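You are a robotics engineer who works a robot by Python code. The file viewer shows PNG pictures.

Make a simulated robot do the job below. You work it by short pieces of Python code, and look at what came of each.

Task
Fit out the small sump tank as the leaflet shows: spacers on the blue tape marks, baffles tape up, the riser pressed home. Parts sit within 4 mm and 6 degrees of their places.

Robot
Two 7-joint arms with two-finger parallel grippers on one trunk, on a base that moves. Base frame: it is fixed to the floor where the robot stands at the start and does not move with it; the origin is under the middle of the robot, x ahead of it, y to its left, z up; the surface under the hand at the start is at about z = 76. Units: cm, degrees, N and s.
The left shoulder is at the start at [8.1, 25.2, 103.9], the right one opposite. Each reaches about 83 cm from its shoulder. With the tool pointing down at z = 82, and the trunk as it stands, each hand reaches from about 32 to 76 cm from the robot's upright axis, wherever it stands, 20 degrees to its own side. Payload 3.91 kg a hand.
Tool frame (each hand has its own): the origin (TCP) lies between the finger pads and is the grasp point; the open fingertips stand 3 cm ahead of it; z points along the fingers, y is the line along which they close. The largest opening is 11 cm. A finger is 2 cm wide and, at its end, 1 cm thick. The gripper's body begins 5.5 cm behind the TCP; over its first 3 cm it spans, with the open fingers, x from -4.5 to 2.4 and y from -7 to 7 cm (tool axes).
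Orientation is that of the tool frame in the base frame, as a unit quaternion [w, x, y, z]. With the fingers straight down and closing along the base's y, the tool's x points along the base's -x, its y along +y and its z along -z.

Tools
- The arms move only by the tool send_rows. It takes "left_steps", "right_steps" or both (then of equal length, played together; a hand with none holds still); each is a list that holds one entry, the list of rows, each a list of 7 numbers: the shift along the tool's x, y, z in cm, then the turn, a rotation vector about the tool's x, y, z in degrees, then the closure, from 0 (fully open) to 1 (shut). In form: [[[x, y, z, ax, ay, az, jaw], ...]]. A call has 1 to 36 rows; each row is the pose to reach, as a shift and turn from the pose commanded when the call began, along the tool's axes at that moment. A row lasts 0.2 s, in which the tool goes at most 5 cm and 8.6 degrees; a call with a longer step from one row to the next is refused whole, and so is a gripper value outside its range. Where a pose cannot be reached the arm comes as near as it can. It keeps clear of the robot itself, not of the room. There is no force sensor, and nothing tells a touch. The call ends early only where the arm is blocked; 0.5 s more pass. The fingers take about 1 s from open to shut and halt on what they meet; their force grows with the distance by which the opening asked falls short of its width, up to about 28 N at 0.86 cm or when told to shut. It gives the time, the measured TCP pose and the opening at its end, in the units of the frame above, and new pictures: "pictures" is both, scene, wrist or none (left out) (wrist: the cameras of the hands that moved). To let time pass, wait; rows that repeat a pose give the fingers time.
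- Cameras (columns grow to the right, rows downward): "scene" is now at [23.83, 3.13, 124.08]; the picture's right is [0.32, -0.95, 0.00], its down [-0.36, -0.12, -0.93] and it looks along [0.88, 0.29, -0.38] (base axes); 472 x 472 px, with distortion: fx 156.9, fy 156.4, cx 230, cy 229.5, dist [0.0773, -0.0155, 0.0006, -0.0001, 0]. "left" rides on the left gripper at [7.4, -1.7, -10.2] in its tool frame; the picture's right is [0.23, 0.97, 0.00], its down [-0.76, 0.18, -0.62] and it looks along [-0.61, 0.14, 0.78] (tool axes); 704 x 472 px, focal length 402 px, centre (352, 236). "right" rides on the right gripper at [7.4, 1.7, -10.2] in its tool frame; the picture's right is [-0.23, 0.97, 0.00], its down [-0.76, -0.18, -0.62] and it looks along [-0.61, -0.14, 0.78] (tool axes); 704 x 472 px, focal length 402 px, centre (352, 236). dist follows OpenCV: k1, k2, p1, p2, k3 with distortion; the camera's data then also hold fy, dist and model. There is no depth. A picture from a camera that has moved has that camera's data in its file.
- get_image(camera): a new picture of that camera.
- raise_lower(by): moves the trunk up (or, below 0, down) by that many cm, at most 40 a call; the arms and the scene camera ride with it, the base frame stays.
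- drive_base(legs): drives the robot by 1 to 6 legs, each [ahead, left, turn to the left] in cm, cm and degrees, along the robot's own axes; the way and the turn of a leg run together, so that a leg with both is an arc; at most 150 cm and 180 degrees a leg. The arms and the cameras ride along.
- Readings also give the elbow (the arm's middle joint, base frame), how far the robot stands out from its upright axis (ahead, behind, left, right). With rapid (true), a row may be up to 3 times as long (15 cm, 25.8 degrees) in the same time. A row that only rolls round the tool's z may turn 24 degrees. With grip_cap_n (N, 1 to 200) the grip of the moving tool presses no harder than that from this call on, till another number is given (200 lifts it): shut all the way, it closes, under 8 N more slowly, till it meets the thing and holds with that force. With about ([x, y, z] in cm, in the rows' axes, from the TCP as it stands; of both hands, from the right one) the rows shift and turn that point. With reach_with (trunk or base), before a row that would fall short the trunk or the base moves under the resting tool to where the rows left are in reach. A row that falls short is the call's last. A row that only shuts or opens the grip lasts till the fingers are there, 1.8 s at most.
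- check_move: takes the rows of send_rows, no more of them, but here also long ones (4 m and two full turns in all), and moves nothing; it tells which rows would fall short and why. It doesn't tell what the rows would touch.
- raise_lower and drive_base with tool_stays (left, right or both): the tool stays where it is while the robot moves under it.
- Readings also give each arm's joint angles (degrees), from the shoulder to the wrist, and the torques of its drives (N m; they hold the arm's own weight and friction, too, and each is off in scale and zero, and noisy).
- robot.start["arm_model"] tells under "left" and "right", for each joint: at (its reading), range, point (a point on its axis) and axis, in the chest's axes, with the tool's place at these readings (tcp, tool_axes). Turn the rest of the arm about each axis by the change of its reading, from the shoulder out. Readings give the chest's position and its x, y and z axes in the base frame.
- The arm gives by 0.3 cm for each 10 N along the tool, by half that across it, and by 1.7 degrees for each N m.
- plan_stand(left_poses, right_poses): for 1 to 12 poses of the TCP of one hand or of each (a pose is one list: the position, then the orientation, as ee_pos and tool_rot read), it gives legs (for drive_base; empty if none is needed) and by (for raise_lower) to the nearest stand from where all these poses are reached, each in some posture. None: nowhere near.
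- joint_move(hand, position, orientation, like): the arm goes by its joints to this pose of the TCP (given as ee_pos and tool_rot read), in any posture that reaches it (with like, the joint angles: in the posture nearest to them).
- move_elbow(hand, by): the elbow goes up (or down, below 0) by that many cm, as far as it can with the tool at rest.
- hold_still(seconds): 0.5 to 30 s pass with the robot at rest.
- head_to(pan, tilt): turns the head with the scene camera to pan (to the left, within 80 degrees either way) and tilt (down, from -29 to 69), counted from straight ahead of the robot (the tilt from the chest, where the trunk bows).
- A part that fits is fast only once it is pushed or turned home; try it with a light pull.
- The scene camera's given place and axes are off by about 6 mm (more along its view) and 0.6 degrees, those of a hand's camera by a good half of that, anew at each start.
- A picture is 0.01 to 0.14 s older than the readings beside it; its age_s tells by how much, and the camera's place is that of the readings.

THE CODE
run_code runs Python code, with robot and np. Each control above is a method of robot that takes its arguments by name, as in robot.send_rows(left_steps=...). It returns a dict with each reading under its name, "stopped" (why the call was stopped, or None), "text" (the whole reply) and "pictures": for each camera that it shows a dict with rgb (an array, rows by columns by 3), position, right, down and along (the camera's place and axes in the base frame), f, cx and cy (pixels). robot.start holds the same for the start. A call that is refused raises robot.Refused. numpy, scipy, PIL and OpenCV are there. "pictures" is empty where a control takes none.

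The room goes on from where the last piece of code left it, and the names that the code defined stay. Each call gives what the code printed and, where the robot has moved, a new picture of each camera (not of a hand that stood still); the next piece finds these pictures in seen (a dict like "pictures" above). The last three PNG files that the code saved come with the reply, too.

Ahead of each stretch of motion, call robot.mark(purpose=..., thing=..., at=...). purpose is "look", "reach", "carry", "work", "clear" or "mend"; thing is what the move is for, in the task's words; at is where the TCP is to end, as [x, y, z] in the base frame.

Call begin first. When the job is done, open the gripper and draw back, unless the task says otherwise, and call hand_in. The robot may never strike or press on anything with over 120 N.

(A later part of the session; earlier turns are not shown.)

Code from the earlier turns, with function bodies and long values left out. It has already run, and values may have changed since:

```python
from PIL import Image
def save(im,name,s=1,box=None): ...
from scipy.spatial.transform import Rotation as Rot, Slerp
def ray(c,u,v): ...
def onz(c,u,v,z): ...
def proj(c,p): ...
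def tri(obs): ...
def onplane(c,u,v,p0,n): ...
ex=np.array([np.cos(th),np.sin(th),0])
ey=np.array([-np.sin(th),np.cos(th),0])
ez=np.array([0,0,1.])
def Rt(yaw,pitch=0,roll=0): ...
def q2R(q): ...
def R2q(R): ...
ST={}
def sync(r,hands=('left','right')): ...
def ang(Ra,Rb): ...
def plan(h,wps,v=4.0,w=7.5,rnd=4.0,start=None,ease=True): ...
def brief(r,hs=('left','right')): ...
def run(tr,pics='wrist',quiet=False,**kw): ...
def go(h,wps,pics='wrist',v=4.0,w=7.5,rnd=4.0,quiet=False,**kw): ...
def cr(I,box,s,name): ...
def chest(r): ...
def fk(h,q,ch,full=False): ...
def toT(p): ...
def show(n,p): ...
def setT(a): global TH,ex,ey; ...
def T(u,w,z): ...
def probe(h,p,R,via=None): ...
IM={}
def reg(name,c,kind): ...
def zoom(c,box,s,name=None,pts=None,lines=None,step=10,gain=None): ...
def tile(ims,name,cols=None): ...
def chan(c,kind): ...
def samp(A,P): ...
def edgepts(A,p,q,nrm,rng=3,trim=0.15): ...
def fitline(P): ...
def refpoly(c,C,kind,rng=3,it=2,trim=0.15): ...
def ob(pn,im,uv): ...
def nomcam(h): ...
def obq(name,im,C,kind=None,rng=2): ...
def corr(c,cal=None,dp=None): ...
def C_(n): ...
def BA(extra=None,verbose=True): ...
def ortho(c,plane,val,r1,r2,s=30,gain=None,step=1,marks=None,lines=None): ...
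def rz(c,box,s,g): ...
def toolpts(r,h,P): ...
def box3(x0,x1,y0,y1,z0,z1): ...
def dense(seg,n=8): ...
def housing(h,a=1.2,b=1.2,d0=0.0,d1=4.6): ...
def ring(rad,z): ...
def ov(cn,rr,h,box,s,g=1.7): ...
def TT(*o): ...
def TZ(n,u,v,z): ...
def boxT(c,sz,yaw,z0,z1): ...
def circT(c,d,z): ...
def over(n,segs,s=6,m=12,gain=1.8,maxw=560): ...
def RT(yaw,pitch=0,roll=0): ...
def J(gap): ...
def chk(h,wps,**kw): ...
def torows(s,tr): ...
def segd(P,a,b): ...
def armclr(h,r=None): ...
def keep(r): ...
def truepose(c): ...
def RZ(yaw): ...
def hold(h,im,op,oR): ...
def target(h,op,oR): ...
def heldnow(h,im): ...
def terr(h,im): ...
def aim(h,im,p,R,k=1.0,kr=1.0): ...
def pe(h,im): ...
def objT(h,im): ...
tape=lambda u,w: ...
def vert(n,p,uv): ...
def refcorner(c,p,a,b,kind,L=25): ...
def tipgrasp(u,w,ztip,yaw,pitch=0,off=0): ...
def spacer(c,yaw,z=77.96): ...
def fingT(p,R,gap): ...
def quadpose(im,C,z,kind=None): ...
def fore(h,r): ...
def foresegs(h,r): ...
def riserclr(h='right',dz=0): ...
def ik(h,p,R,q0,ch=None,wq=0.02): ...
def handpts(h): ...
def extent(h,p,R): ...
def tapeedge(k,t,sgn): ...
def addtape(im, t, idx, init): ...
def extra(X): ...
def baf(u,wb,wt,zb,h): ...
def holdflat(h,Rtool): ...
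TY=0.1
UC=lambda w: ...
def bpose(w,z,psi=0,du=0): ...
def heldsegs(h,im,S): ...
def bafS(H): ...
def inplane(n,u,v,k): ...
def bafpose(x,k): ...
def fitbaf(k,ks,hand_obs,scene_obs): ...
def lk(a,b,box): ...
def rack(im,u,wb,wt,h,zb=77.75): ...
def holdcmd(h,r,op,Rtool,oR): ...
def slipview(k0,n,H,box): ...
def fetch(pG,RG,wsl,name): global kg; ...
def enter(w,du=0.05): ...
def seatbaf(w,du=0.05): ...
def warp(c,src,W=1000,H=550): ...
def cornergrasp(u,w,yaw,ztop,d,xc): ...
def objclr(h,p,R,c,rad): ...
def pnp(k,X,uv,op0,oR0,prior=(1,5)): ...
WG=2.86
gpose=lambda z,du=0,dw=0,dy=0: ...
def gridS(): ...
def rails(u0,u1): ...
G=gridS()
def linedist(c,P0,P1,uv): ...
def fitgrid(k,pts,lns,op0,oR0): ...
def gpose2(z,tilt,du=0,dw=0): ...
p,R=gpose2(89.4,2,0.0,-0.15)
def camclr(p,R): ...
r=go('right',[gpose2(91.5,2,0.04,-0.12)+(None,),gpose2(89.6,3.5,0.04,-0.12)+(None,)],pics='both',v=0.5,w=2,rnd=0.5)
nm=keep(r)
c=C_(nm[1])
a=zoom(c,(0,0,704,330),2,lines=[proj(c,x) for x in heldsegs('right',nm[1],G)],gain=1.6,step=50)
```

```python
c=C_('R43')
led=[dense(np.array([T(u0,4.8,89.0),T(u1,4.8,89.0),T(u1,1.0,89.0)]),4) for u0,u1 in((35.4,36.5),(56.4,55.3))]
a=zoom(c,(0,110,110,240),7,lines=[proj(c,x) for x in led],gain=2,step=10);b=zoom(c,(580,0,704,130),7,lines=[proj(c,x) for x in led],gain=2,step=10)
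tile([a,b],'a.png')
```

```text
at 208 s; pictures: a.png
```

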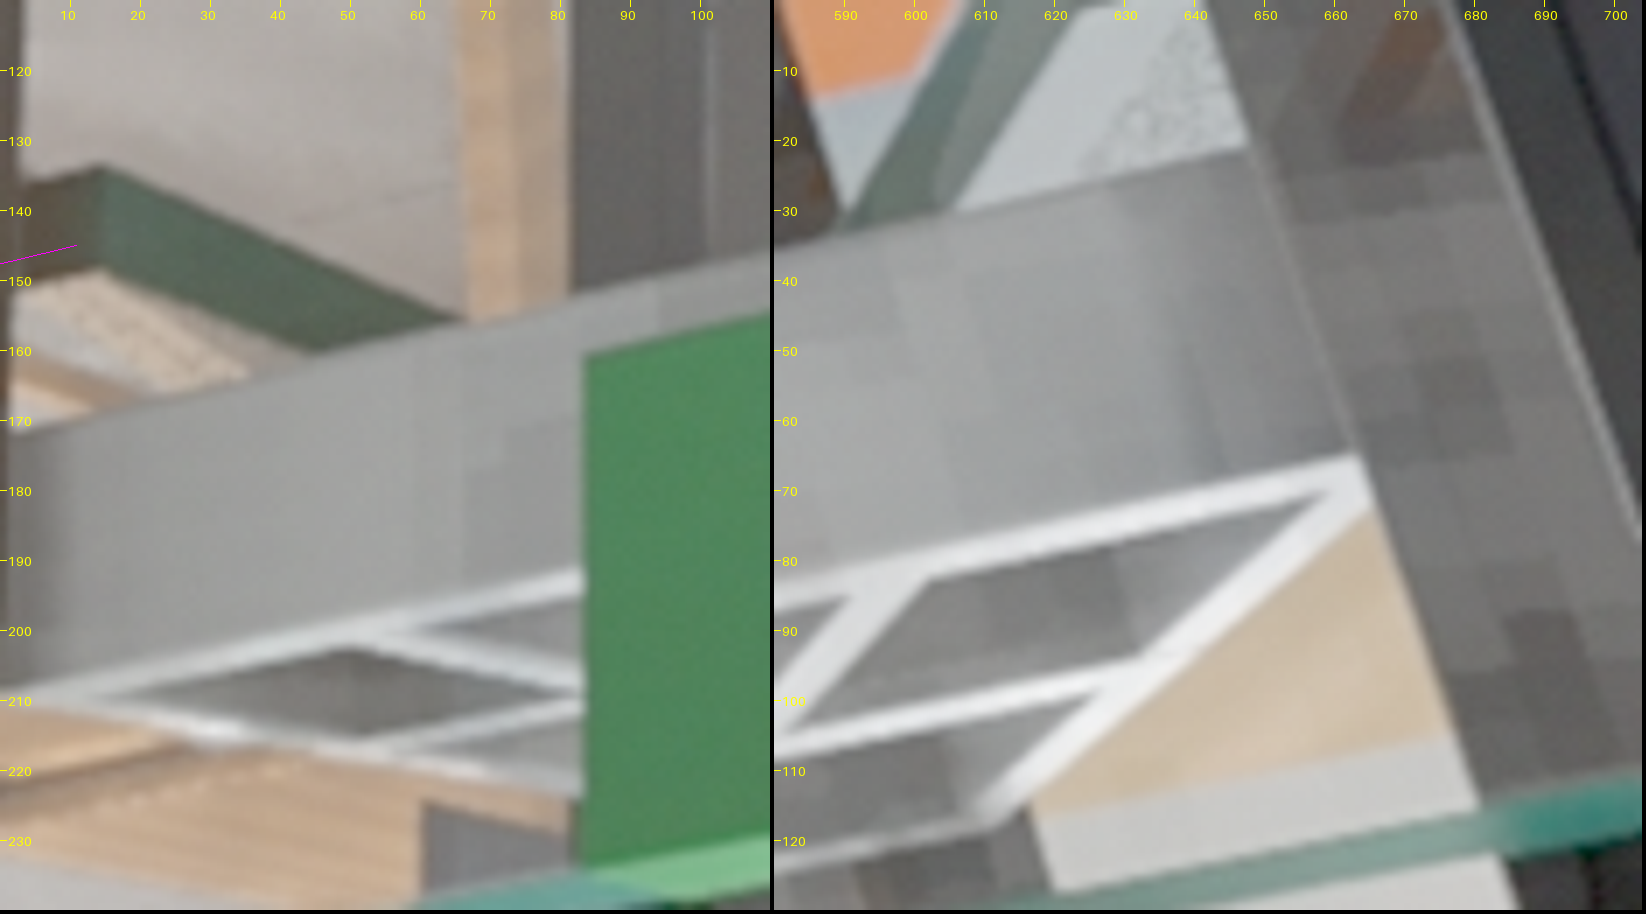

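```python
r=go('right',[gpose2(89.13,3.5,0.06,-0.12)+(None,)],pics='wrist',v=0.3,w=2);nm=keep(r);print(nm)
objT('right',nm[0]);c=C_(nm[0])
a=zoom(c,(0,0,704,330),2,lines=[proj(c,x) for x in heldsegs('right',nm[0],G)],gain=1.6,step=50);a.save('a.png')
```

```text
right pos [43.06 20.61 92.88] err [-0.06 -0.04  0.03] ang 0.16 gap 3.49 q [135.8, -10.3, -118.3, 95.2, -67.7, 98.0, 4.7] tq [14.86, 3.67, 5.89, -1.73, 0.01, 0.48, -0.04] elb [48.13, 6.9, 122.72]
t 209.1 stopped None chest [11.56, 10.28, 114.48]
pictures ['R44']
['R44']
held at [45.95  2.72 89.04] rot [ -0.05   3.87 -90.01]
at 209 s; pictures: scene, right, a.png
```

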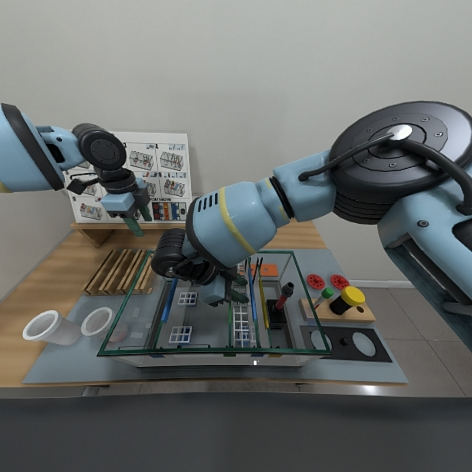

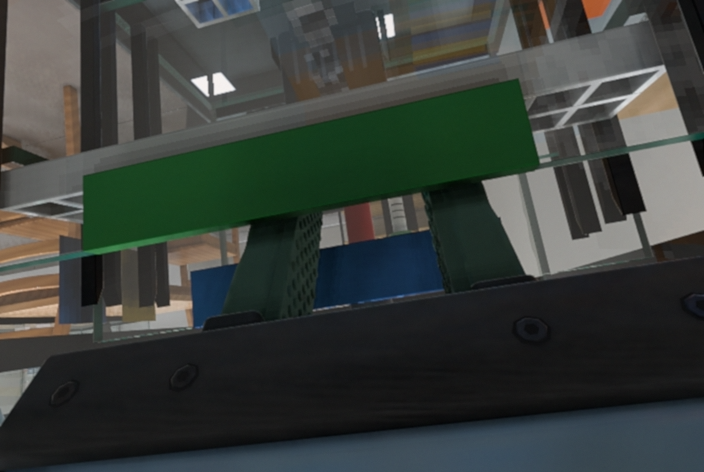

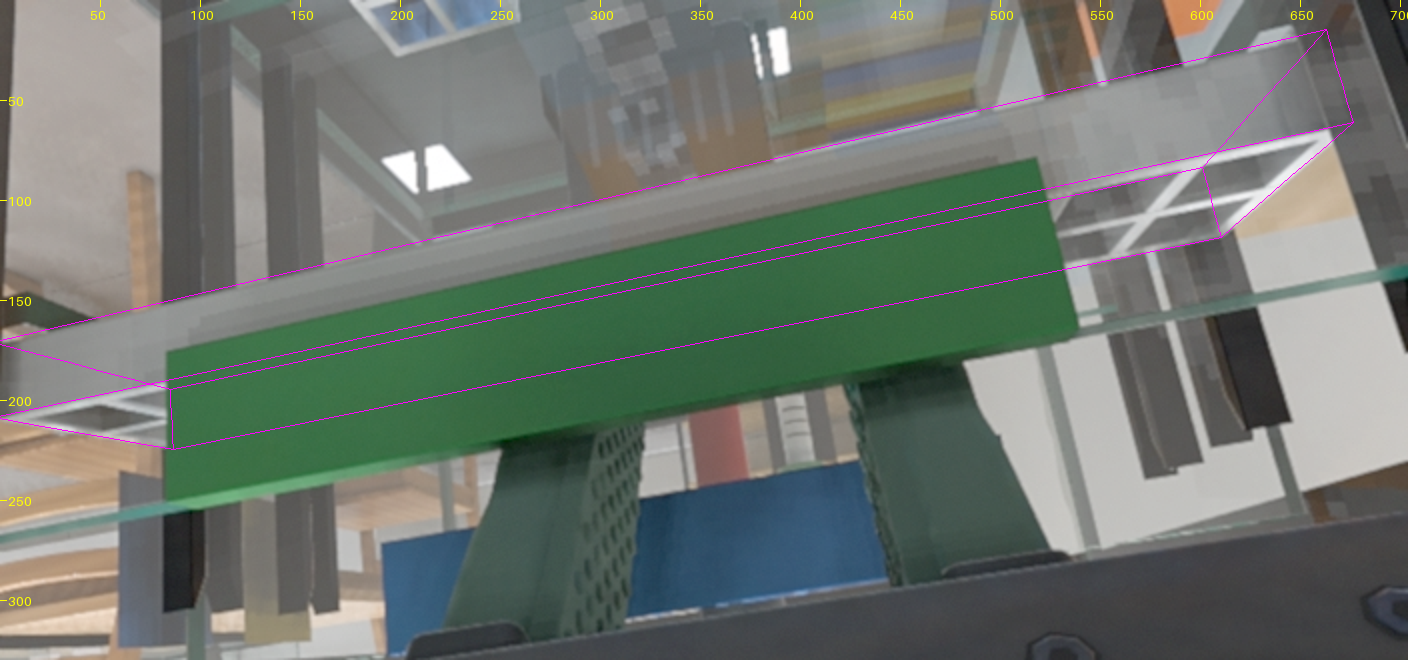

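```python
p,R=ST['right']['p'].copy(),ST['right']['R'].copy()
robot.mark(purpose='clear',thing='long grid',at=[float(x) for x in p+ez*5+ey*0.8])
r=go('right',[(p,R,J(4.04))],pics=None)
r=go('right',[(p+ez*1.0+ey*0.1,R,None,0.5),(p+ez*5+ey*0.8,R,None,1.5)],pics='both',rnd=0.3);nm=keep(r);print(nm)
c=C_(nm[1]);gridF=[T(UC(WG),2.75,89.0)+s@RZ(-90+TY).T for s in G]
a=zoom(c,(0,0,704,330),2,lines=[proj(c,x) for x in gridF],gain=1.6,step=50);a.save('a.png')
tile([zoom(C_(n),(190,250,280,365),8,gain=1.6,step=10) for n in (nm[0],)],'b.png',cols=1)
```

```text
right pos [43.05 20.61 92.87] err [-0.07 -0.04  0.02] ang 0.16 gap 4.11 q [135.8, -10.3, -118.3, 95.2, -67.7, 98.1, 4.7] tq [15.54, 4.73, 6.35, -1.42, -0.04, 0.61, -0.04] elb [48.04, 6.85, 122.57]
t 209.6 stopped None chest [11.56, 10.28, 114.48]
right pos [42.78 21.26 97.83] err [-0.05 -0.13 -0.02] ang 0.2 gap 4.11 q [140.3, -9.3, -113.6, 94.8, -64.1, 102.6, 3.1] tq [15.52, 5.06, 6.64, -1.78, -0.03, 0.76, -0.05] elb [47.44, 6.23, 125.44]
t 211.2 stopped None chest [11.56, 10.28, 114.48]
pictures ['S48', 'R45']
['S48', 'R45']
at 211 s; pictures: scene, right, a.png, b.png
```

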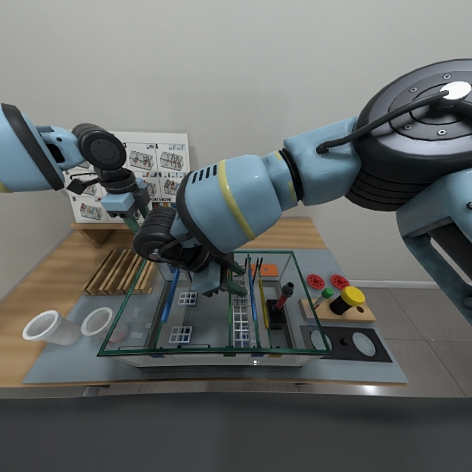

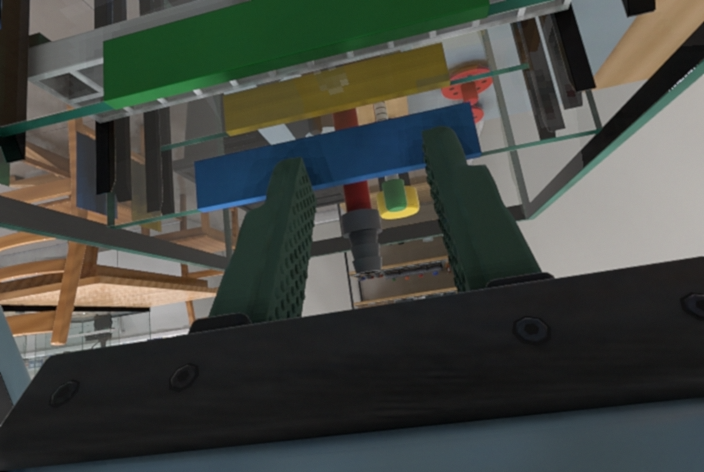

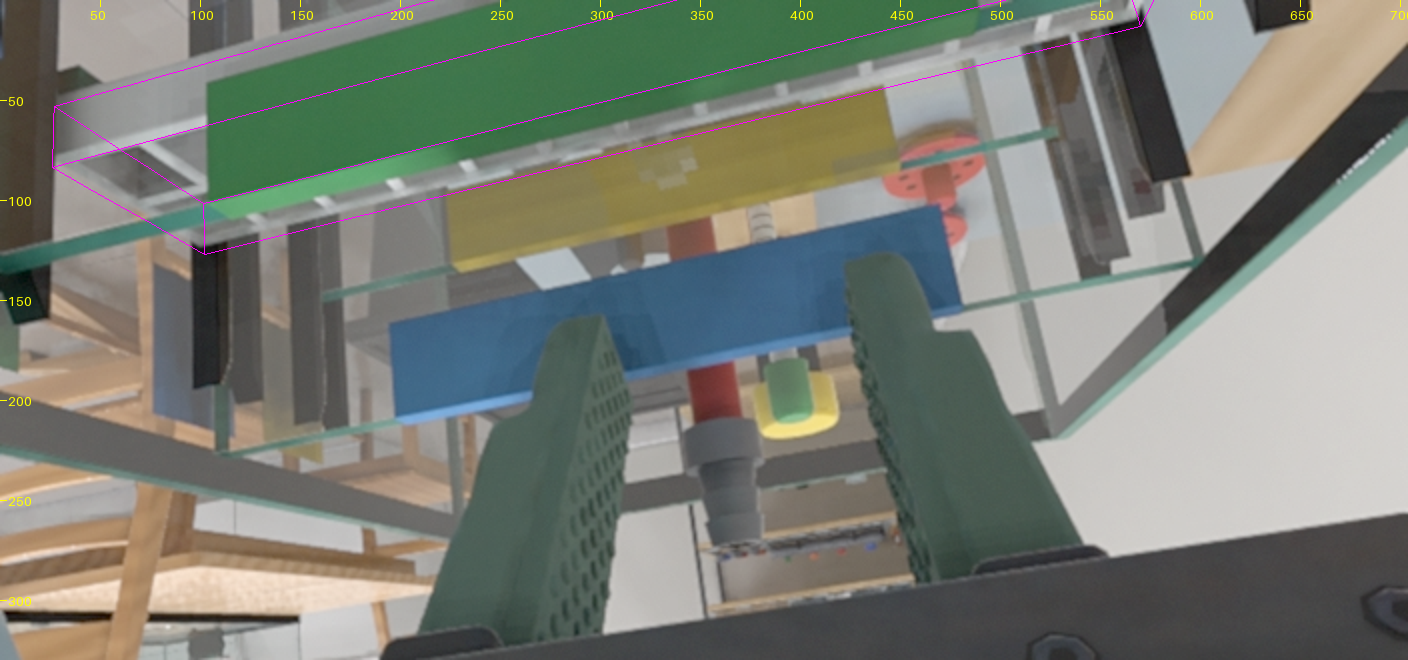

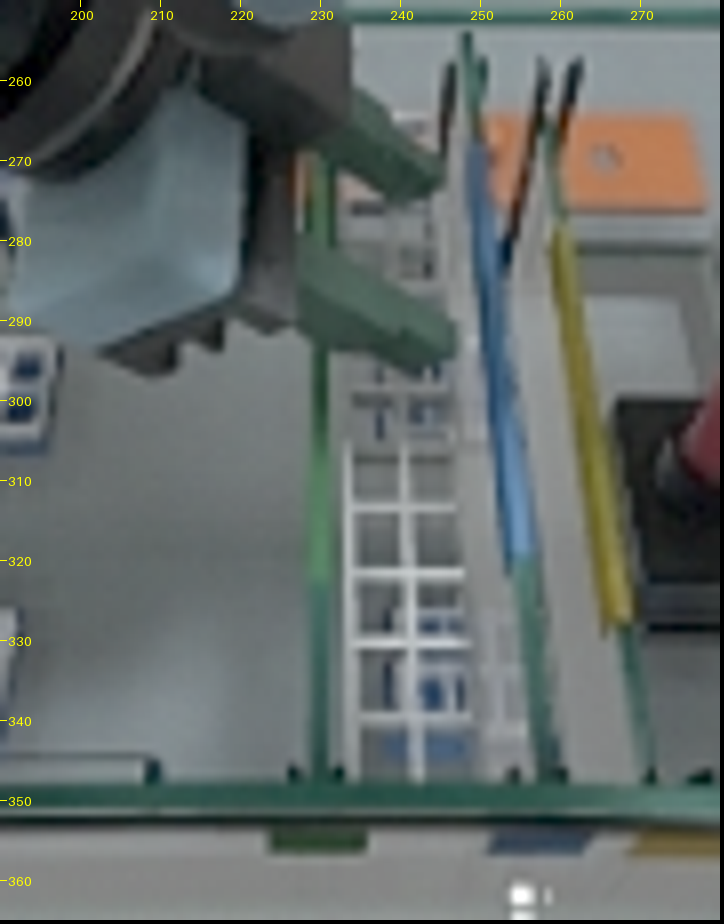

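```python
for rl in (5,-5):
    R=RT(-87.6,0,rl);print(rl,'z axis in T',(np.array([ex,ey,ez])@R[:,2]).round(3))
print(RT(-180,8)[:,2]@ex)
```

```text
5 z axis in T [ 0.09  0.   -1.  ]
-5 z axis in T [-0.09 -0.   -1.  ]
-0.13917310096006547
at 211 s; pictures: none, as the robot has not moved
```

```python
RS=RT(-87.6,0,-5)
def sp(ztip,u=63.1,w=18.43): return T(u,w,ztip)-3*RS[:,2],RS
extent('left',*sp(79.7))
wr=[(T(48.5,3.5,103),RT(-100,25),J(4.1)),(T(63,-6,102),RT(-180,8),J(4.0))]
wl=[(sp(97)[0],RS,J(6.0)),sp(83.5)+(J(6.0),3)]
chk('right',wr);chk('left',wl+[sp(79.7)+(None,)])
tl=plan('left',wl);trr=plan('right',wr)
tl=[(ST['left']['p'],ST['left']['R'],ST['left']['j'])]*3+tl
print(len(tl),len(trr))
robot.mark(purpose='reach',thing='sponge',at=[float(x) for x in sp(79.7)[0]])
r=run({'left':tl,'right':trr},'both');nm=keep(r);print(nm);armclr('left');armclr('right')
```

```text
hand spans [57.97 13.9  87.66] [70.12 28.52 95.82]
right 15 every row is in reach
left 10 every row is in reach
12 15
left pos [52.24 40.51 86.41] err [ 0.05  0.13 -0.08] ang 0.21 gap 5.95 q [124.6, 23.2, -116.7, 85.6, 104.5, -69.8, -31.0] tq [19.13, 0.49, 6.34, -0.6, 0.02, -0.07, -0.14] elb [29.06, 56.02, 116.61]
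right pos [ 60.78  17.42 101.84] err [-0.04 -0.09 -0.16] ang 0.2 gap 4.11 q [143.7, 20.2, -119.0, 84.0, -55.5, 80.4, 52.5] tq [18.98, 2.1, 7.08, -2.7, -0.04, 0.02, -0.04] elb [53.06, -10.02, 127.06]
t 214.6 stopped None chest [11.48, 10.17, 114.6]
pictures ['S49', 'R46', 'L45']
['S49', 'R46', 'L45']
 arm: elbow [ 48.  41. 117.] wrist [ 65.  18. 105.] forearm axis to rim 12.4 TCP [63.45 18.55 86.41]
 arm: elbow [ 46. -29. 127.] wrist [ 66.  -6. 121.] forearm axis to rim 26.4 TCP [ 62.94  -6.07 101.84]
at 215 s; pictures: scene, right, left
```

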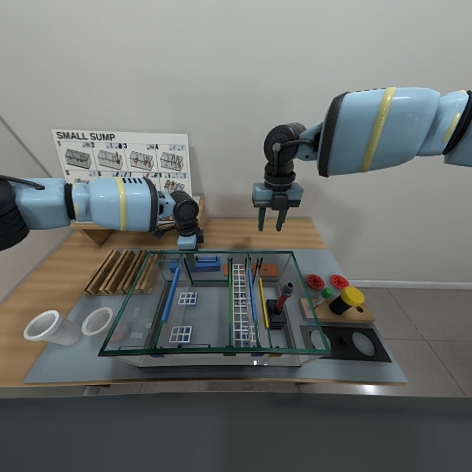

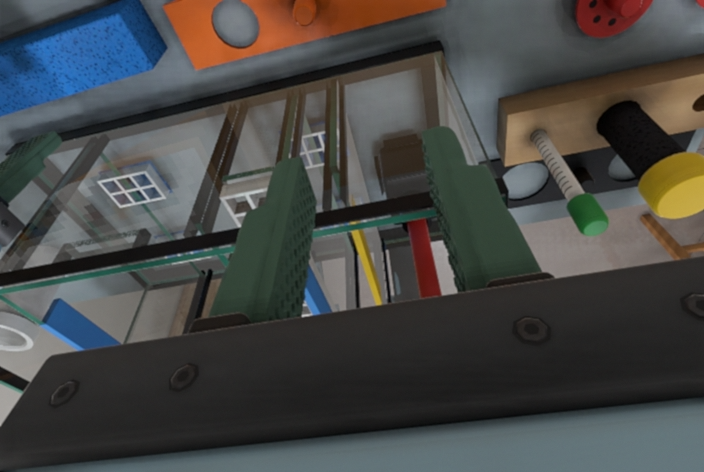

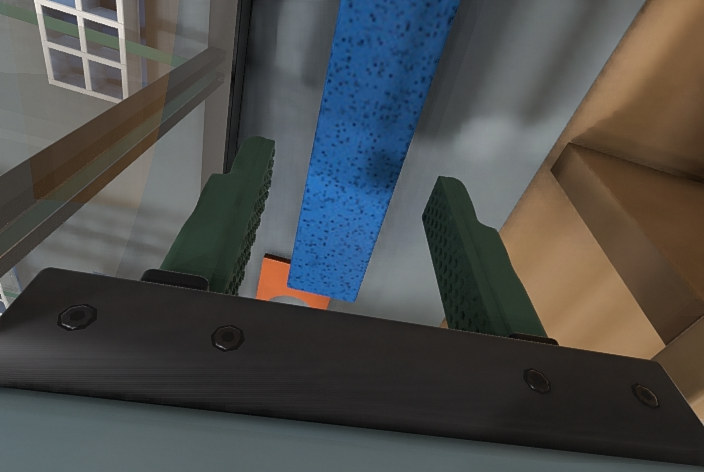

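```python
def spS(L=18.7,W=3.95,H=3.7): return [dense(s,6) for s in box3(-W/2,W/2,-L/2,L/2,0,H)]
spw=[T(63.1,18.43,76.7)+s@RZ(2.4).T for s in spS()]
a=zoom(C_('L45'),(230,0,500,330),3,lines=[proj(C_('L45'),x) for x in spw],gain=1.3,step=20)
b=zoom(C_('R46'),(0,0,220,140),4,lines=[proj(C_('R46'),x) for x in spw],gain=1.3,step=20)
tile([a,b],'a.png')
print([TZ('L45',*uv,80.4).round(2) for uv in((287.5,287),(355,301),(339,0),(461,0))])
```

```text
[array([61.66,  8.96, 80.4 ]), array([65.62,  9.24, 80.4 ]), array([60.95, 23.63, 80.4 ]), array([65.03, 24.81, 80.4 ])]
at 215 s; pictures: a.png
```

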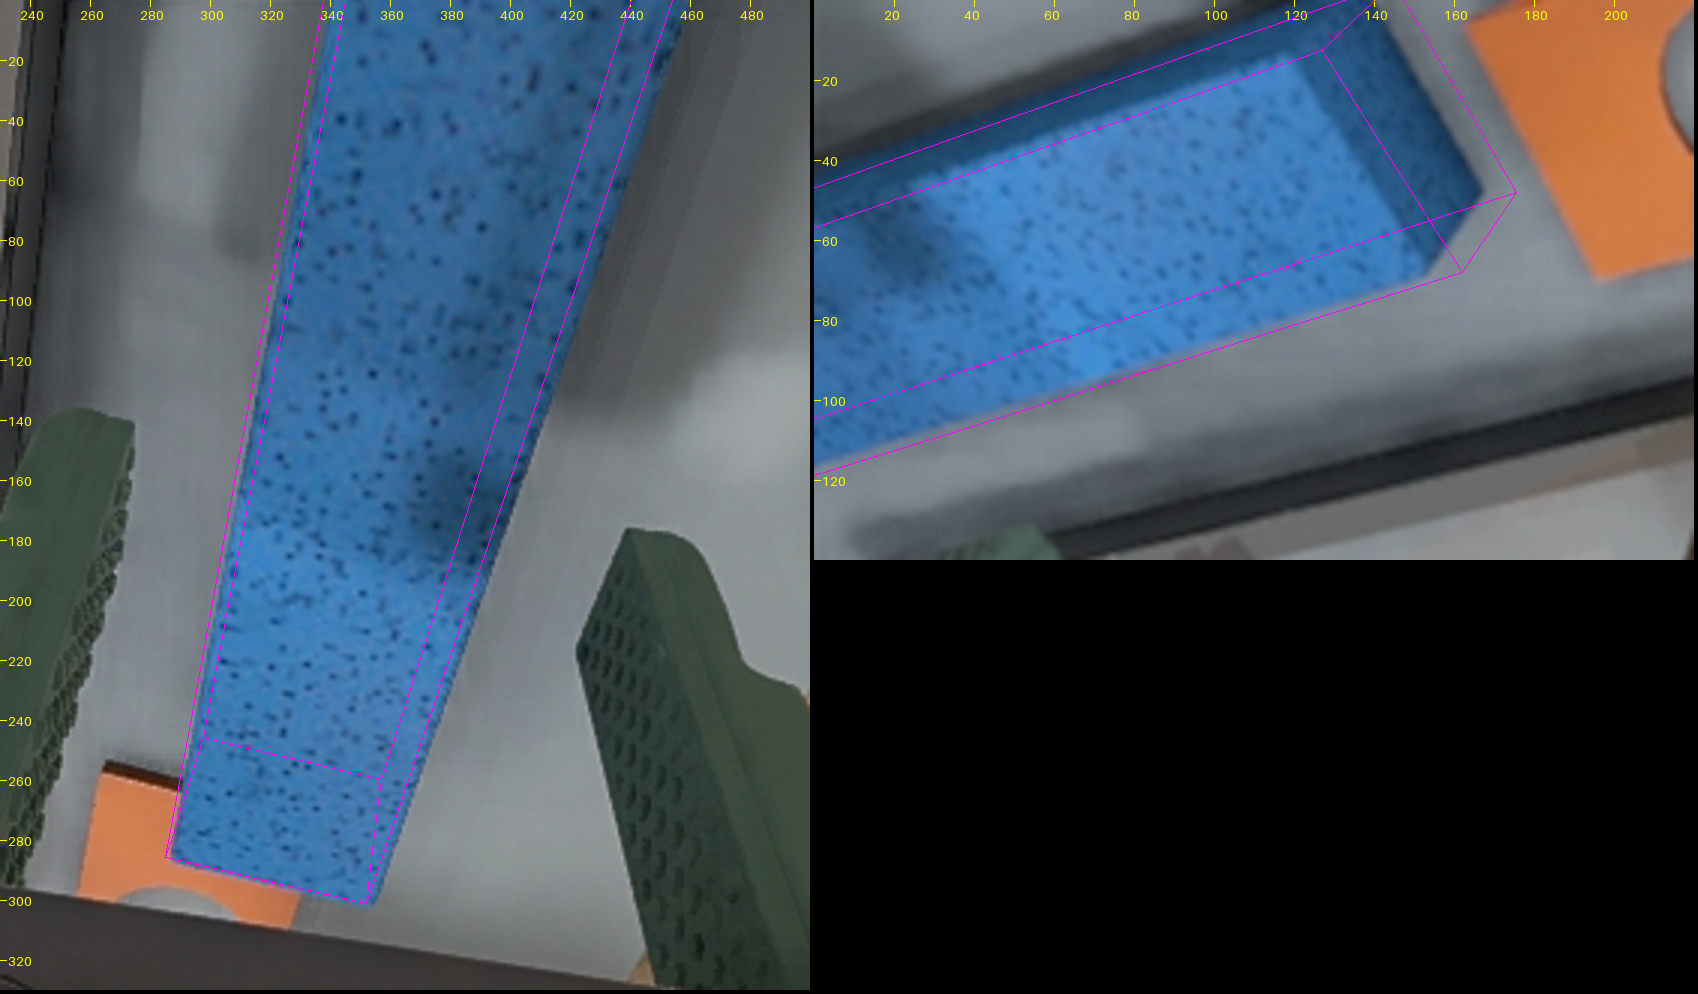

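```python
print(IM['R46'].get('age_s'))
n1=keep(robot.get_image(camera='right'));n2=keep(robot.get_image(camera='left'));print(n1,n2)
a=zoom(C_(n2[0]),(230,0,500,330),3,lines=[proj(C_(n2[0]),x) for x in spw],gain=1.3,step=20)
b=zoom(C_(n1[0]),(0,0,220,140),4,lines=[proj(C_(n1[0]),x) for x in spw],gain=1.3,step=20)
tile([a,b],'a.png')
for n in ('R46',n1[0],'L45',n2[0]):
    p,R=truepose(IM[n]);h=IM[n]['kind'];print(n,toT(p),toT(ST[h]['p']),np.degrees(Rot.from_matrix(R@ST[h]['R'].T).as_rotvec()))
```

```text
0.055
pictures ['R47']
pictures ['L46']
['R47'] ['L46']
R46 [ 62.97  -5.82 101.93] [ 63.  -6. 102.] [-0.14 -0.19  0.07]
R47 [ 62.97  -5.82 101.93] [ 63.  -6. 102.] [-0.14 -0.19  0.07]
L45 [63.43 18.54 86.53] [63.36 18.44 86.49] [-0.31  0.08 -0.22]
L46 [63.43 18.54 86.53] [63.36 18.44 86.49] [-0.31  0.08 -0.22]
at 215 s; pictures: a.png
```

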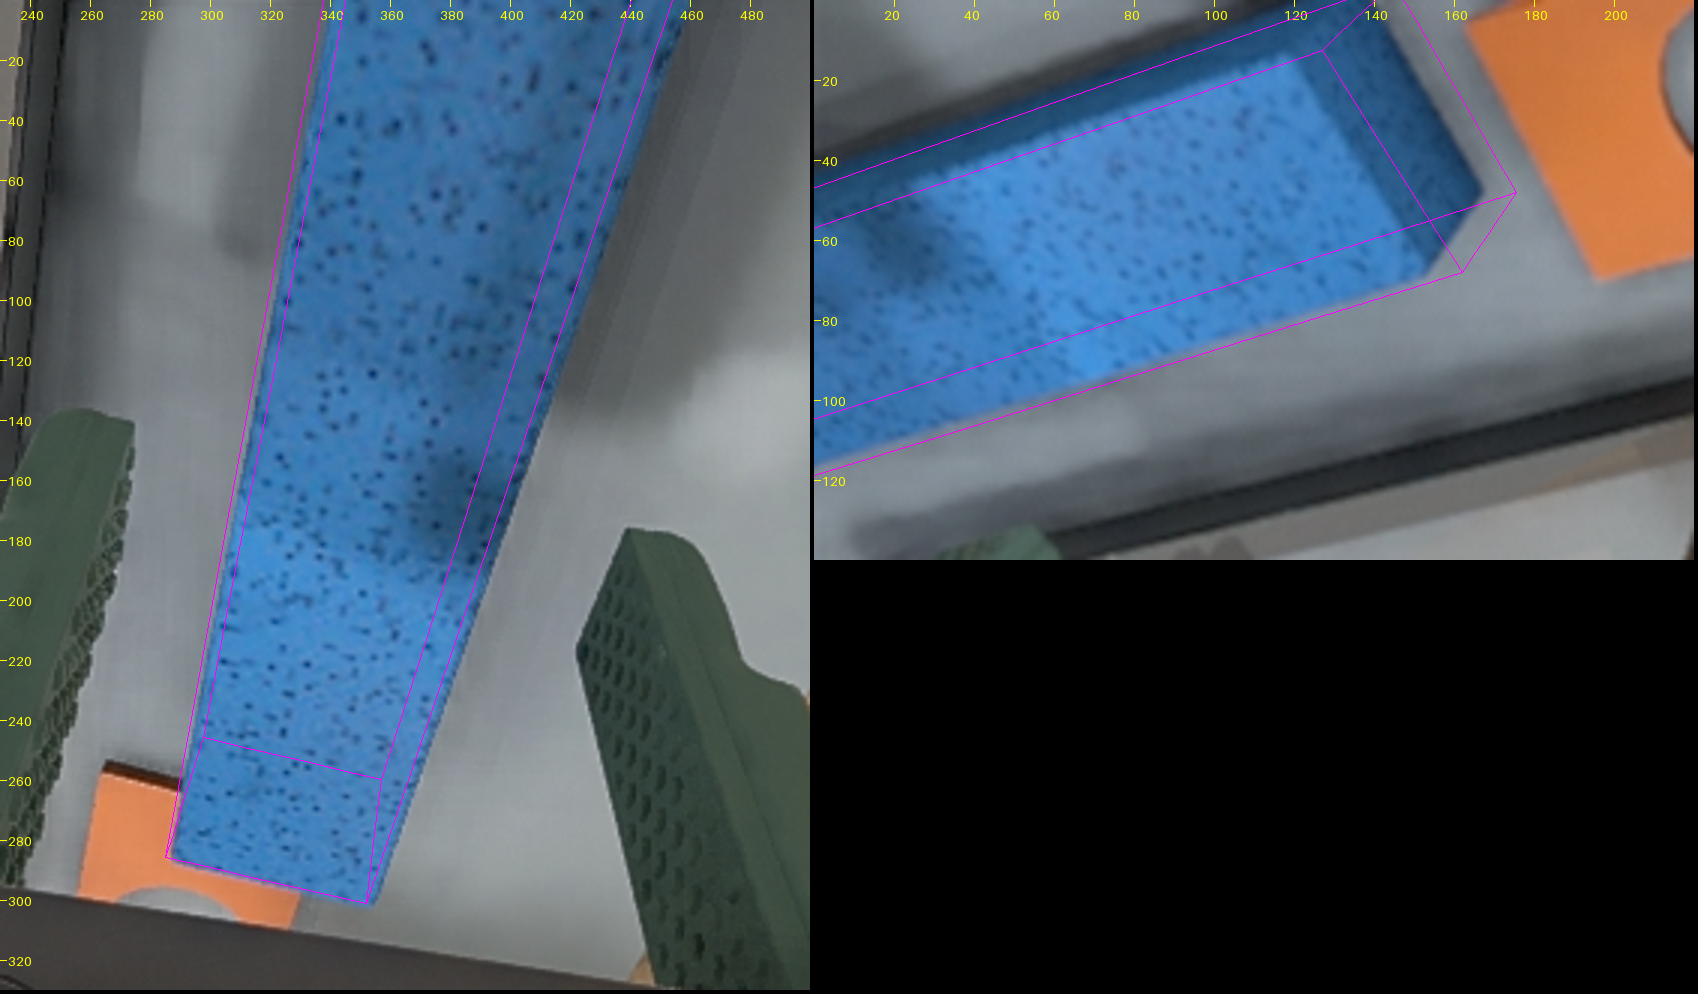

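```python
print(TT(('L45',287.5,287),('R46',152,69.3)),TT(('L45',355,301),('R46',119,13)))
print('bottom R46',TZ('R46',167,48,76.7),'top',TZ('R46',152,69.3,80.4),TZ('R46',152,69.3,80.7))
vis=[]
for n in IM:
    c=C_(n)
    if c.get('kind') in('left','right'):
        P=np.array([T(61.3,9.1,80.4),T(61,27.7,80.4),T(64.7,27.8,80.4),T(65.5,9.1,80.4)])
        if ((P-c['position'])@c['along']>3).all():
            q=proj(c,P);ok=(q[:,0]>0)&(q[:,0]<704)&(q[:,1]>0)&(q[:,1]<330)
            if ok.sum()>=2: vis.append(n);print(n,toT(c['position']).round(0),ok)
```

```text
(array([61.72,  9.5 , 80.9 ]), [0.05, 0.05]) (array([65.59,  9.55, 80.69]), [0.04, 0.04])
bottom R46 [61.7   9.68 76.7 ] top [61.62  9.78 80.4 ] [61.71  9.62 80.7 ]
L0 [ 42.  31. 119.] [ True  True  True  True]
L3 [ 38.  29. 122.] [ True  True  True  True]
L4 [ 38.  29. 132.] [ True  True  True  True]
L5 [ 35.  46. 132.] [False  True  True False]
R0 [ 29.  -5. 125.] [ True False False  True]
R4 [ 33. -24. 130.] [ True False False  True]
R5 [ 50.  -4. 130.] [ True  True  True  True]
R10 [ 79.   5. 101.] [ True  True  True  True]
R29 [42.  1. 94.] [ True False False  True]
R30 [42.  1. 94.] [ True False False  True]
L6 [ 55.  17. 119.] [False  True  True  True]
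L14 [61. 20. 92.] [False  True  True False]
L19 [ 74.  47. 105.] [False  True  True False]
L28 [ 68.  37. 107.] [ True  True  True False]
L29 [ 68.  36. 101.] [False  True  True False]
L30 [ 68.  37. 106.] [False  True  True False]
L34 [ 68.  42. 108.] [False  True  True False]
L35 [ 68.  42. 102.] [False  True  True False]
L39 [ 68.  53. 108.] [False  True  True False]
L44 [ 62.  38. 111.] [ True  True  True  True]
R46 [ 71.  -7. 111.] [ True False False  True]
L45 [62. 26. 97.] [ True False False  True]
R47 [ 71.  -7. 111.] [ True False False  True]
L46 [62. 26. 97.] [ True False False  True]
at 215 s; pictures: none, as the robot has not moved
```

```python
spw=[T(63.25,18.6,76.7)+s@RZ(2.4).T for s in spS(18.2,3.9,4.0)]
tile([over(n,spw,s=4,maxw=700,gain=1.4) for n in ('R10','L44','L28','L29','L35','L14')],'a.png',cols=3)
```

```text
at 215 s; pictures: none, as the robot has not moved
```

View a.png

```text
The path a.png is not an absolute path, it should start with `/`. Maybe you meant /a.png?
```

```python
tile([over(n,spw,s=4,maxw=700,gain=1.4) for n in ('R10','L44','L28','L29','L35','L14')],'c.png',cols=3)
import os;print(os.getcwd(),Image.open('c.png').size)
```

```text
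/workdir/runs/start0 (2113, 1524)
at 215 s; pictures: none, as the robot has not moved
```

```python
tile([over(n,spw,s=3,maxw=500,gain=1.4) for n in ('R10','L44','L28')],'a.png',cols=3)
tile([over(n,spw,s=3,maxw=500,gain=1.4) for n in ('L29','L35','L14')],'b.png',cols=3)
```

```text
at 215 s; pictures: a.png, b.png
```

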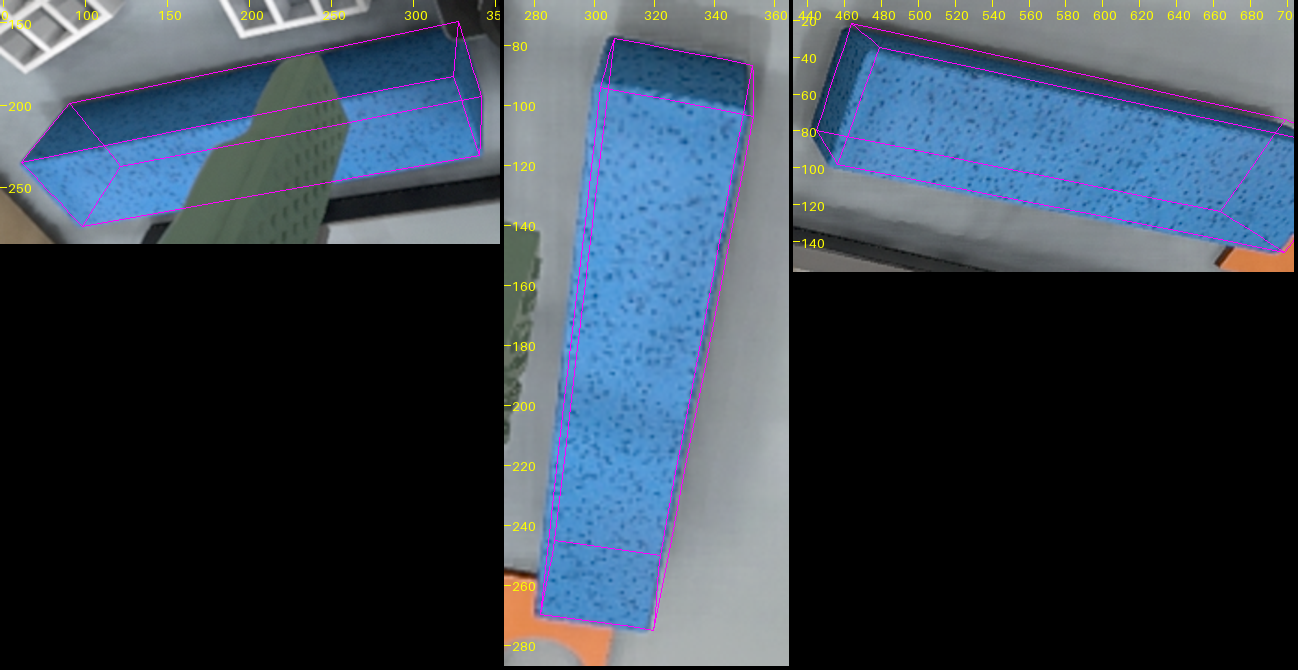

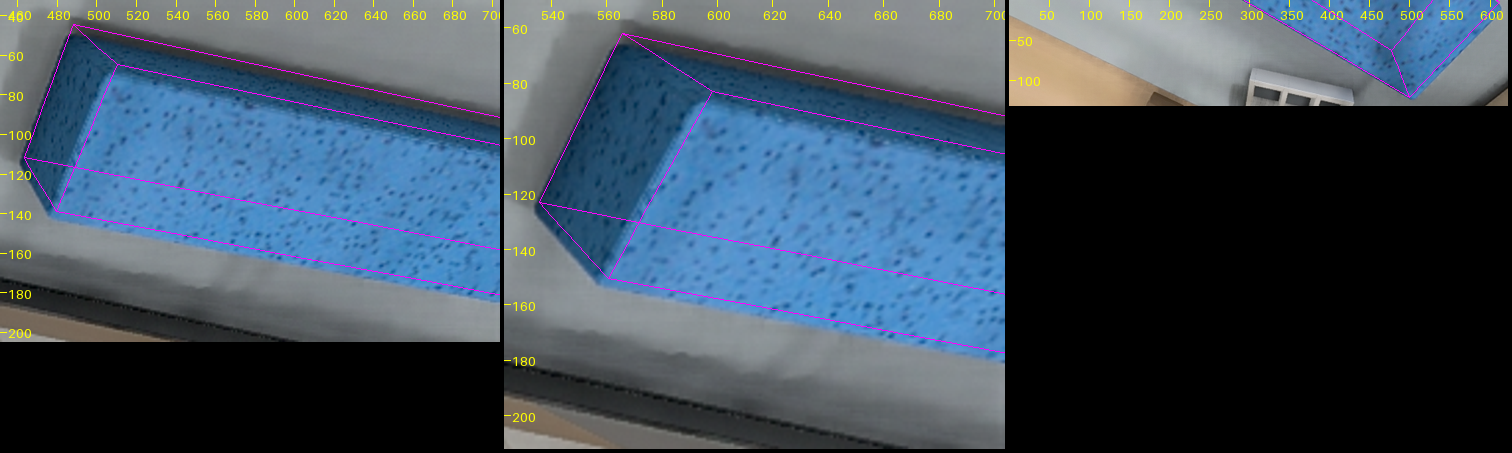

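```python
pg=sp(79.98,63.14,18.6)[0];robot.mark(purpose='reach',thing='sponge',at=[float(x) for x in pg])
r=go('left',[(pg,RS,J(5.2))],pics=None,v=1.5)
r=go('left',[(pg,RS,J(3.2))],pics='wrist');nm=keep(r);print(nm)
spw=[T(63.17,18.65,76.7)+s@RZ(2.4).T for s in spS(18.3,3.9,4.0)]
zoom(C_(nm[0]),(150,0,600,350),2.5,'a.png',lines=[proj(C_(nm[0]),x[((x-C_(nm[0])['position'])@C_(nm[0])['along'])>2]) for x in spw],gain=1.3,step=20)
```

```text
left pos [52.07 40.57 83.09] err [-0.1   0.02  0.12] ang 0.25 gap 5.23 q [120.8, 22.6, -117.3, 83.7, 102.0, -67.5, -31.3] tq [18.66, 1.02, 6.33, -0.37, 0.0, -0.07, -0.18] elb [29.63, 55.74, 114.47]
t 216.1 stopped None chest [11.48, 10.16, 114.6]
left pos [52.07 40.58 83.08] err [-0.1   0.03  0.11] ang 0.25 gap 3.95 q [120.8, 22.6, -117.3, 83.7, 102.0, -67.5, -31.3] tq [18.56, 0.69, 6.28, -0.56, 0.05, -0.03, -0.18] elb [29.63, 55.74, 114.47]
t 216.8 stopped None chest [11.47, 10.16, 114.6]
pictures ['L47']
['L47']
at 217 s; pictures: scene, left, a.png
```

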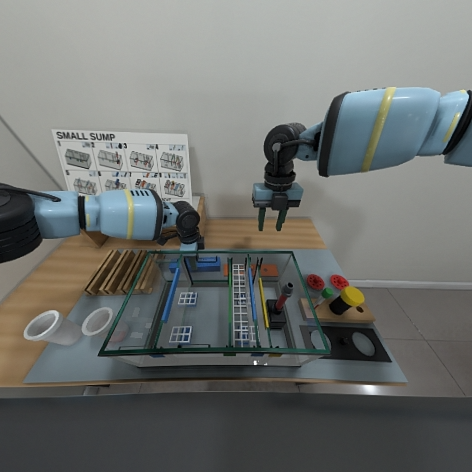

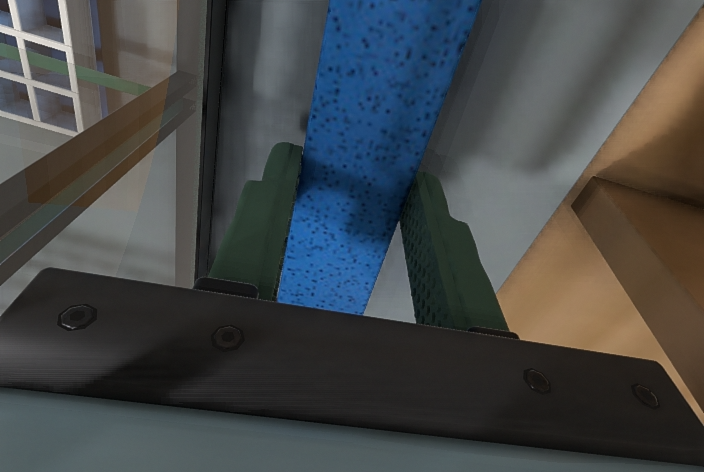

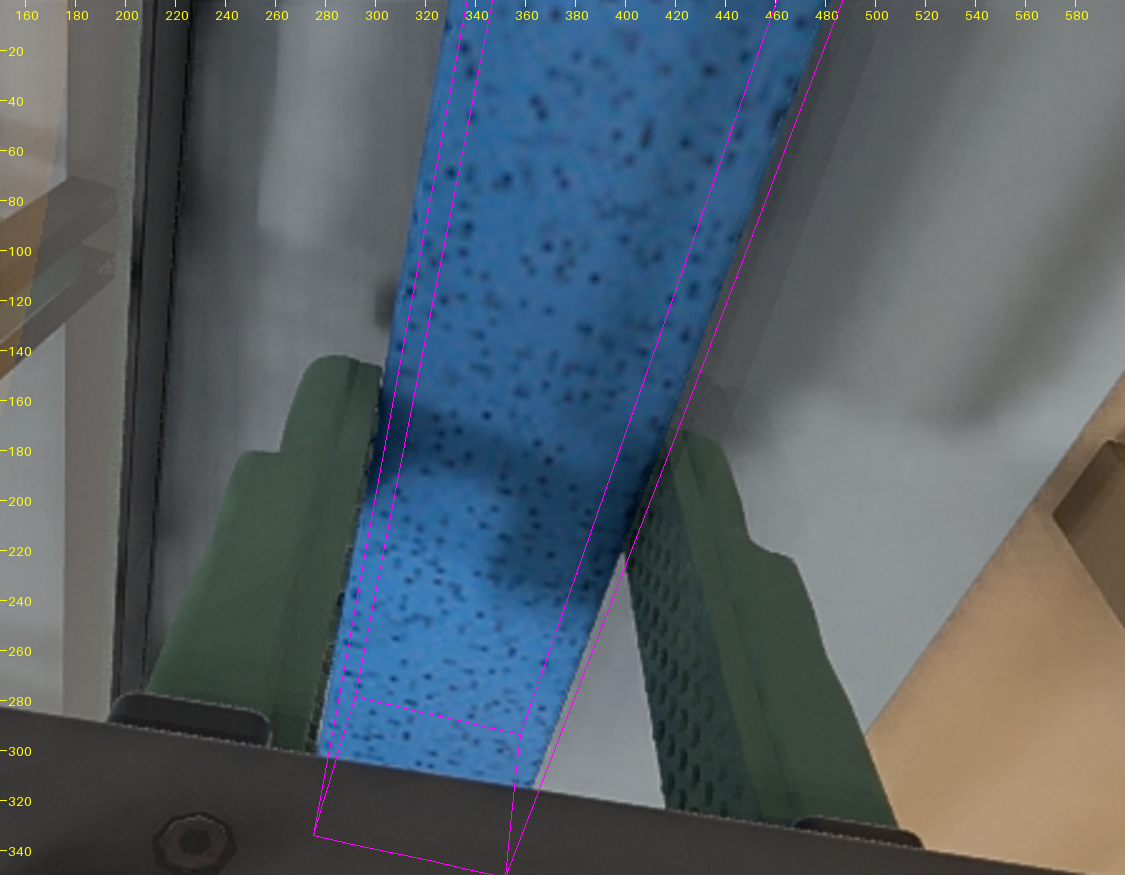

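```python
robot.mark(purpose='carry',thing='sponge',at=[float(x) for x in T(45.9,2.85,98.1)])
r=go('left',[(pg+ez*0.8,RS,None,0.4),(pg+ez*3+ex*0.15,RS,None,1.2)],pics='both',rnd=0.3);nm=keep(r);print(nm)
hold('left','L47',T(63.05,18.65,76.7),RZ(2.4))
SP=spS(18.3,3.9,4.0)
def vis_(c,S): return [proj(c,x[((x-c['position'])@c['along'])>2]) for x in S if (((x-c['position'])@c['along'])>2).sum()>1]
c=C_(nm[1]);zoom(c,(150,0,600,350),2,'a.png',lines=vis_(c,heldsegs('left',nm[1],SP)),gain=1.3,step=20)
n1=keep(robot.get_image(camera='right'));c=C_(n1[0])
zoom(c,(0,0,220,160),4,'b.png',lines=vis_(c,heldsegs('left',nm[1],SP)),gain=1.3,step=20)
```

```text
left pos [52.11 40.66 86.04] err [-0.2   0.05  0.07] ang 0.25 gap 3.95 q [124.0, 23.3, -116.7, 85.1, 104.3, -69.6, -31.4] tq [18.91, 0.42, 6.56, -1.1, 0.15, -0.11, -0.2] elb [29.05, 56.06, 116.55]
t 218.2 stopped None chest [11.46, 10.15, 114.65]
pictures ['S50', 'L48']
['S50', 'L48']
in hand [0.14 0.4  6.39]
pictures ['R48']
at 218 s; pictures: scene, left, a.png, b.png
```

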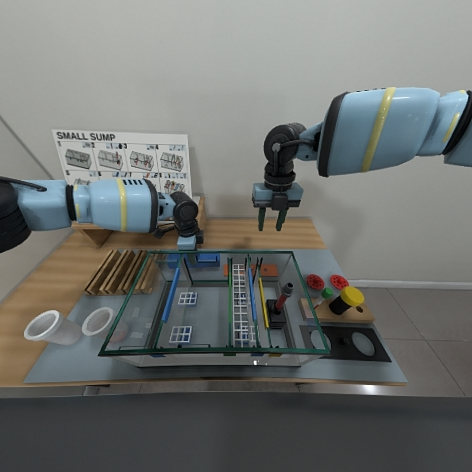

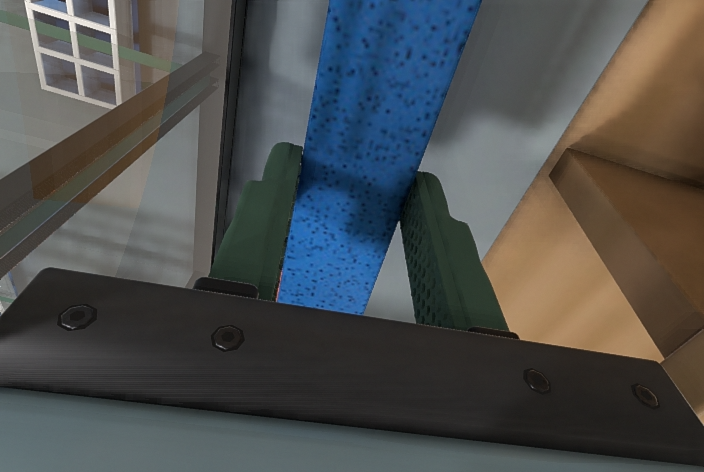

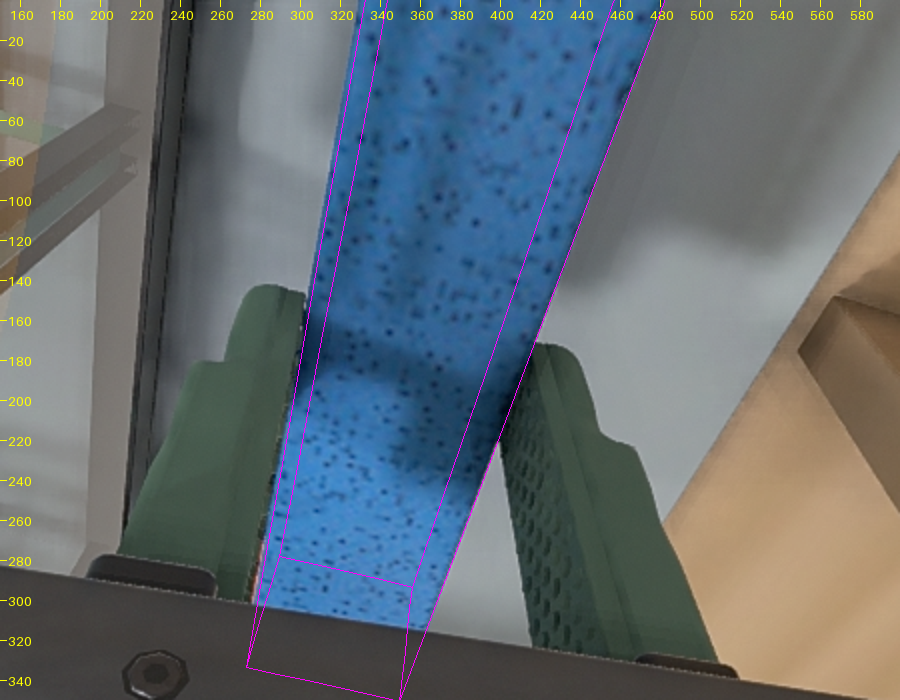

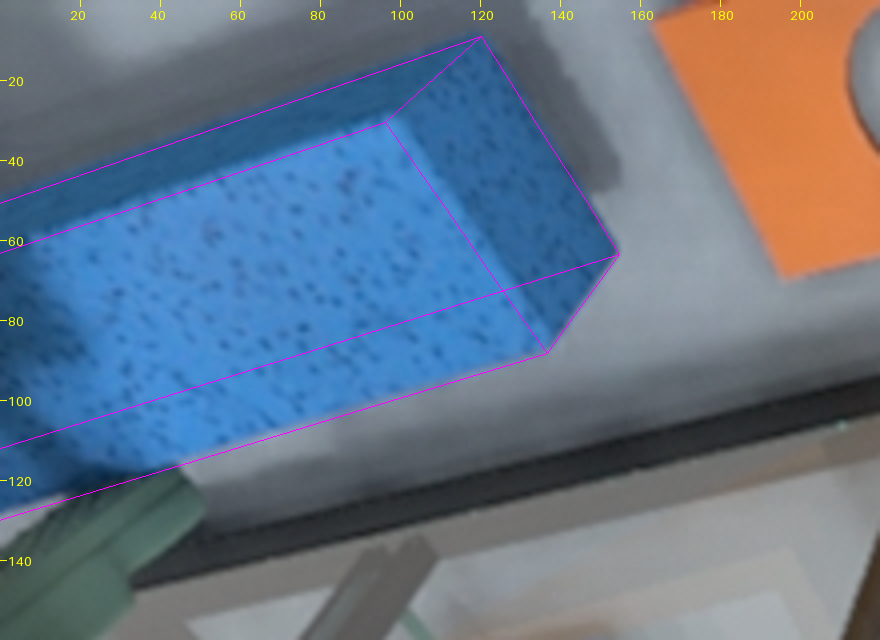

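```python
spose=lambda z,du=0,dw=0,dy=0:target('left',T(UC(2.85)+du,2.85+dw,z),RZ(90+TY+dy))
p1,R1=target('left',T(63.2,18.65,97.5),RZ(2.4))
p2,R2=spose(98.5);p3,R3=spose(95.8)
wl=[(p1+ez*0.5,R1,None,3),(p2,R2,None,3),(p3,R3,None,1.5)]
chk('left',wl+[spose(91.7)+(None,)])
r=go('left',wl,pics='both',rnd=2.0,w=6.5);nm=keep(r);print(nm);armclr('left');objT('left',nm[1])
c=C_(nm[1]);zoom(c,(100,0,650,350),2,'a.png',lines=vis_(c,heldsegs('left',nm[1],SP)),gain=1.3,step=20)
c=C_(nm[0]);zoom(c,(200,240,280,365),8,'b.png',lines=vis_(c,heldsegs('left',nm[1],SP)),gain=1.3,step=10)
```

```text
left 21 every row is in reach
left pos [ 41.58  19.71 102.1 ] err [-0.13  0.01 -0.1 ] ang 0.18 gap 3.93 q [149.9, 10.7, -108.3, 114.0, 116.5, -62.7, 92.6] tq [13.61, 2.45, 5.66, -2.74, -0.2, 0.23, -0.15] elb [28.83, 48.2, 131.22]
t 223.1 stopped None chest [11.46, 10.12, 114.74]
pictures ['S51', 'L49']
['S51', 'L49']
 arm: elbow [ 44.  34. 131.] wrist [ 46.   5. 121.] forearm axis to rim 27.7 TCP [ 45.91   3.1  102.1 ]
held at [45.92  2.81 95.9 ] rot [-0.22  0.34 89.94]
at 223 s; pictures: scene, left, a.png, b.png
```

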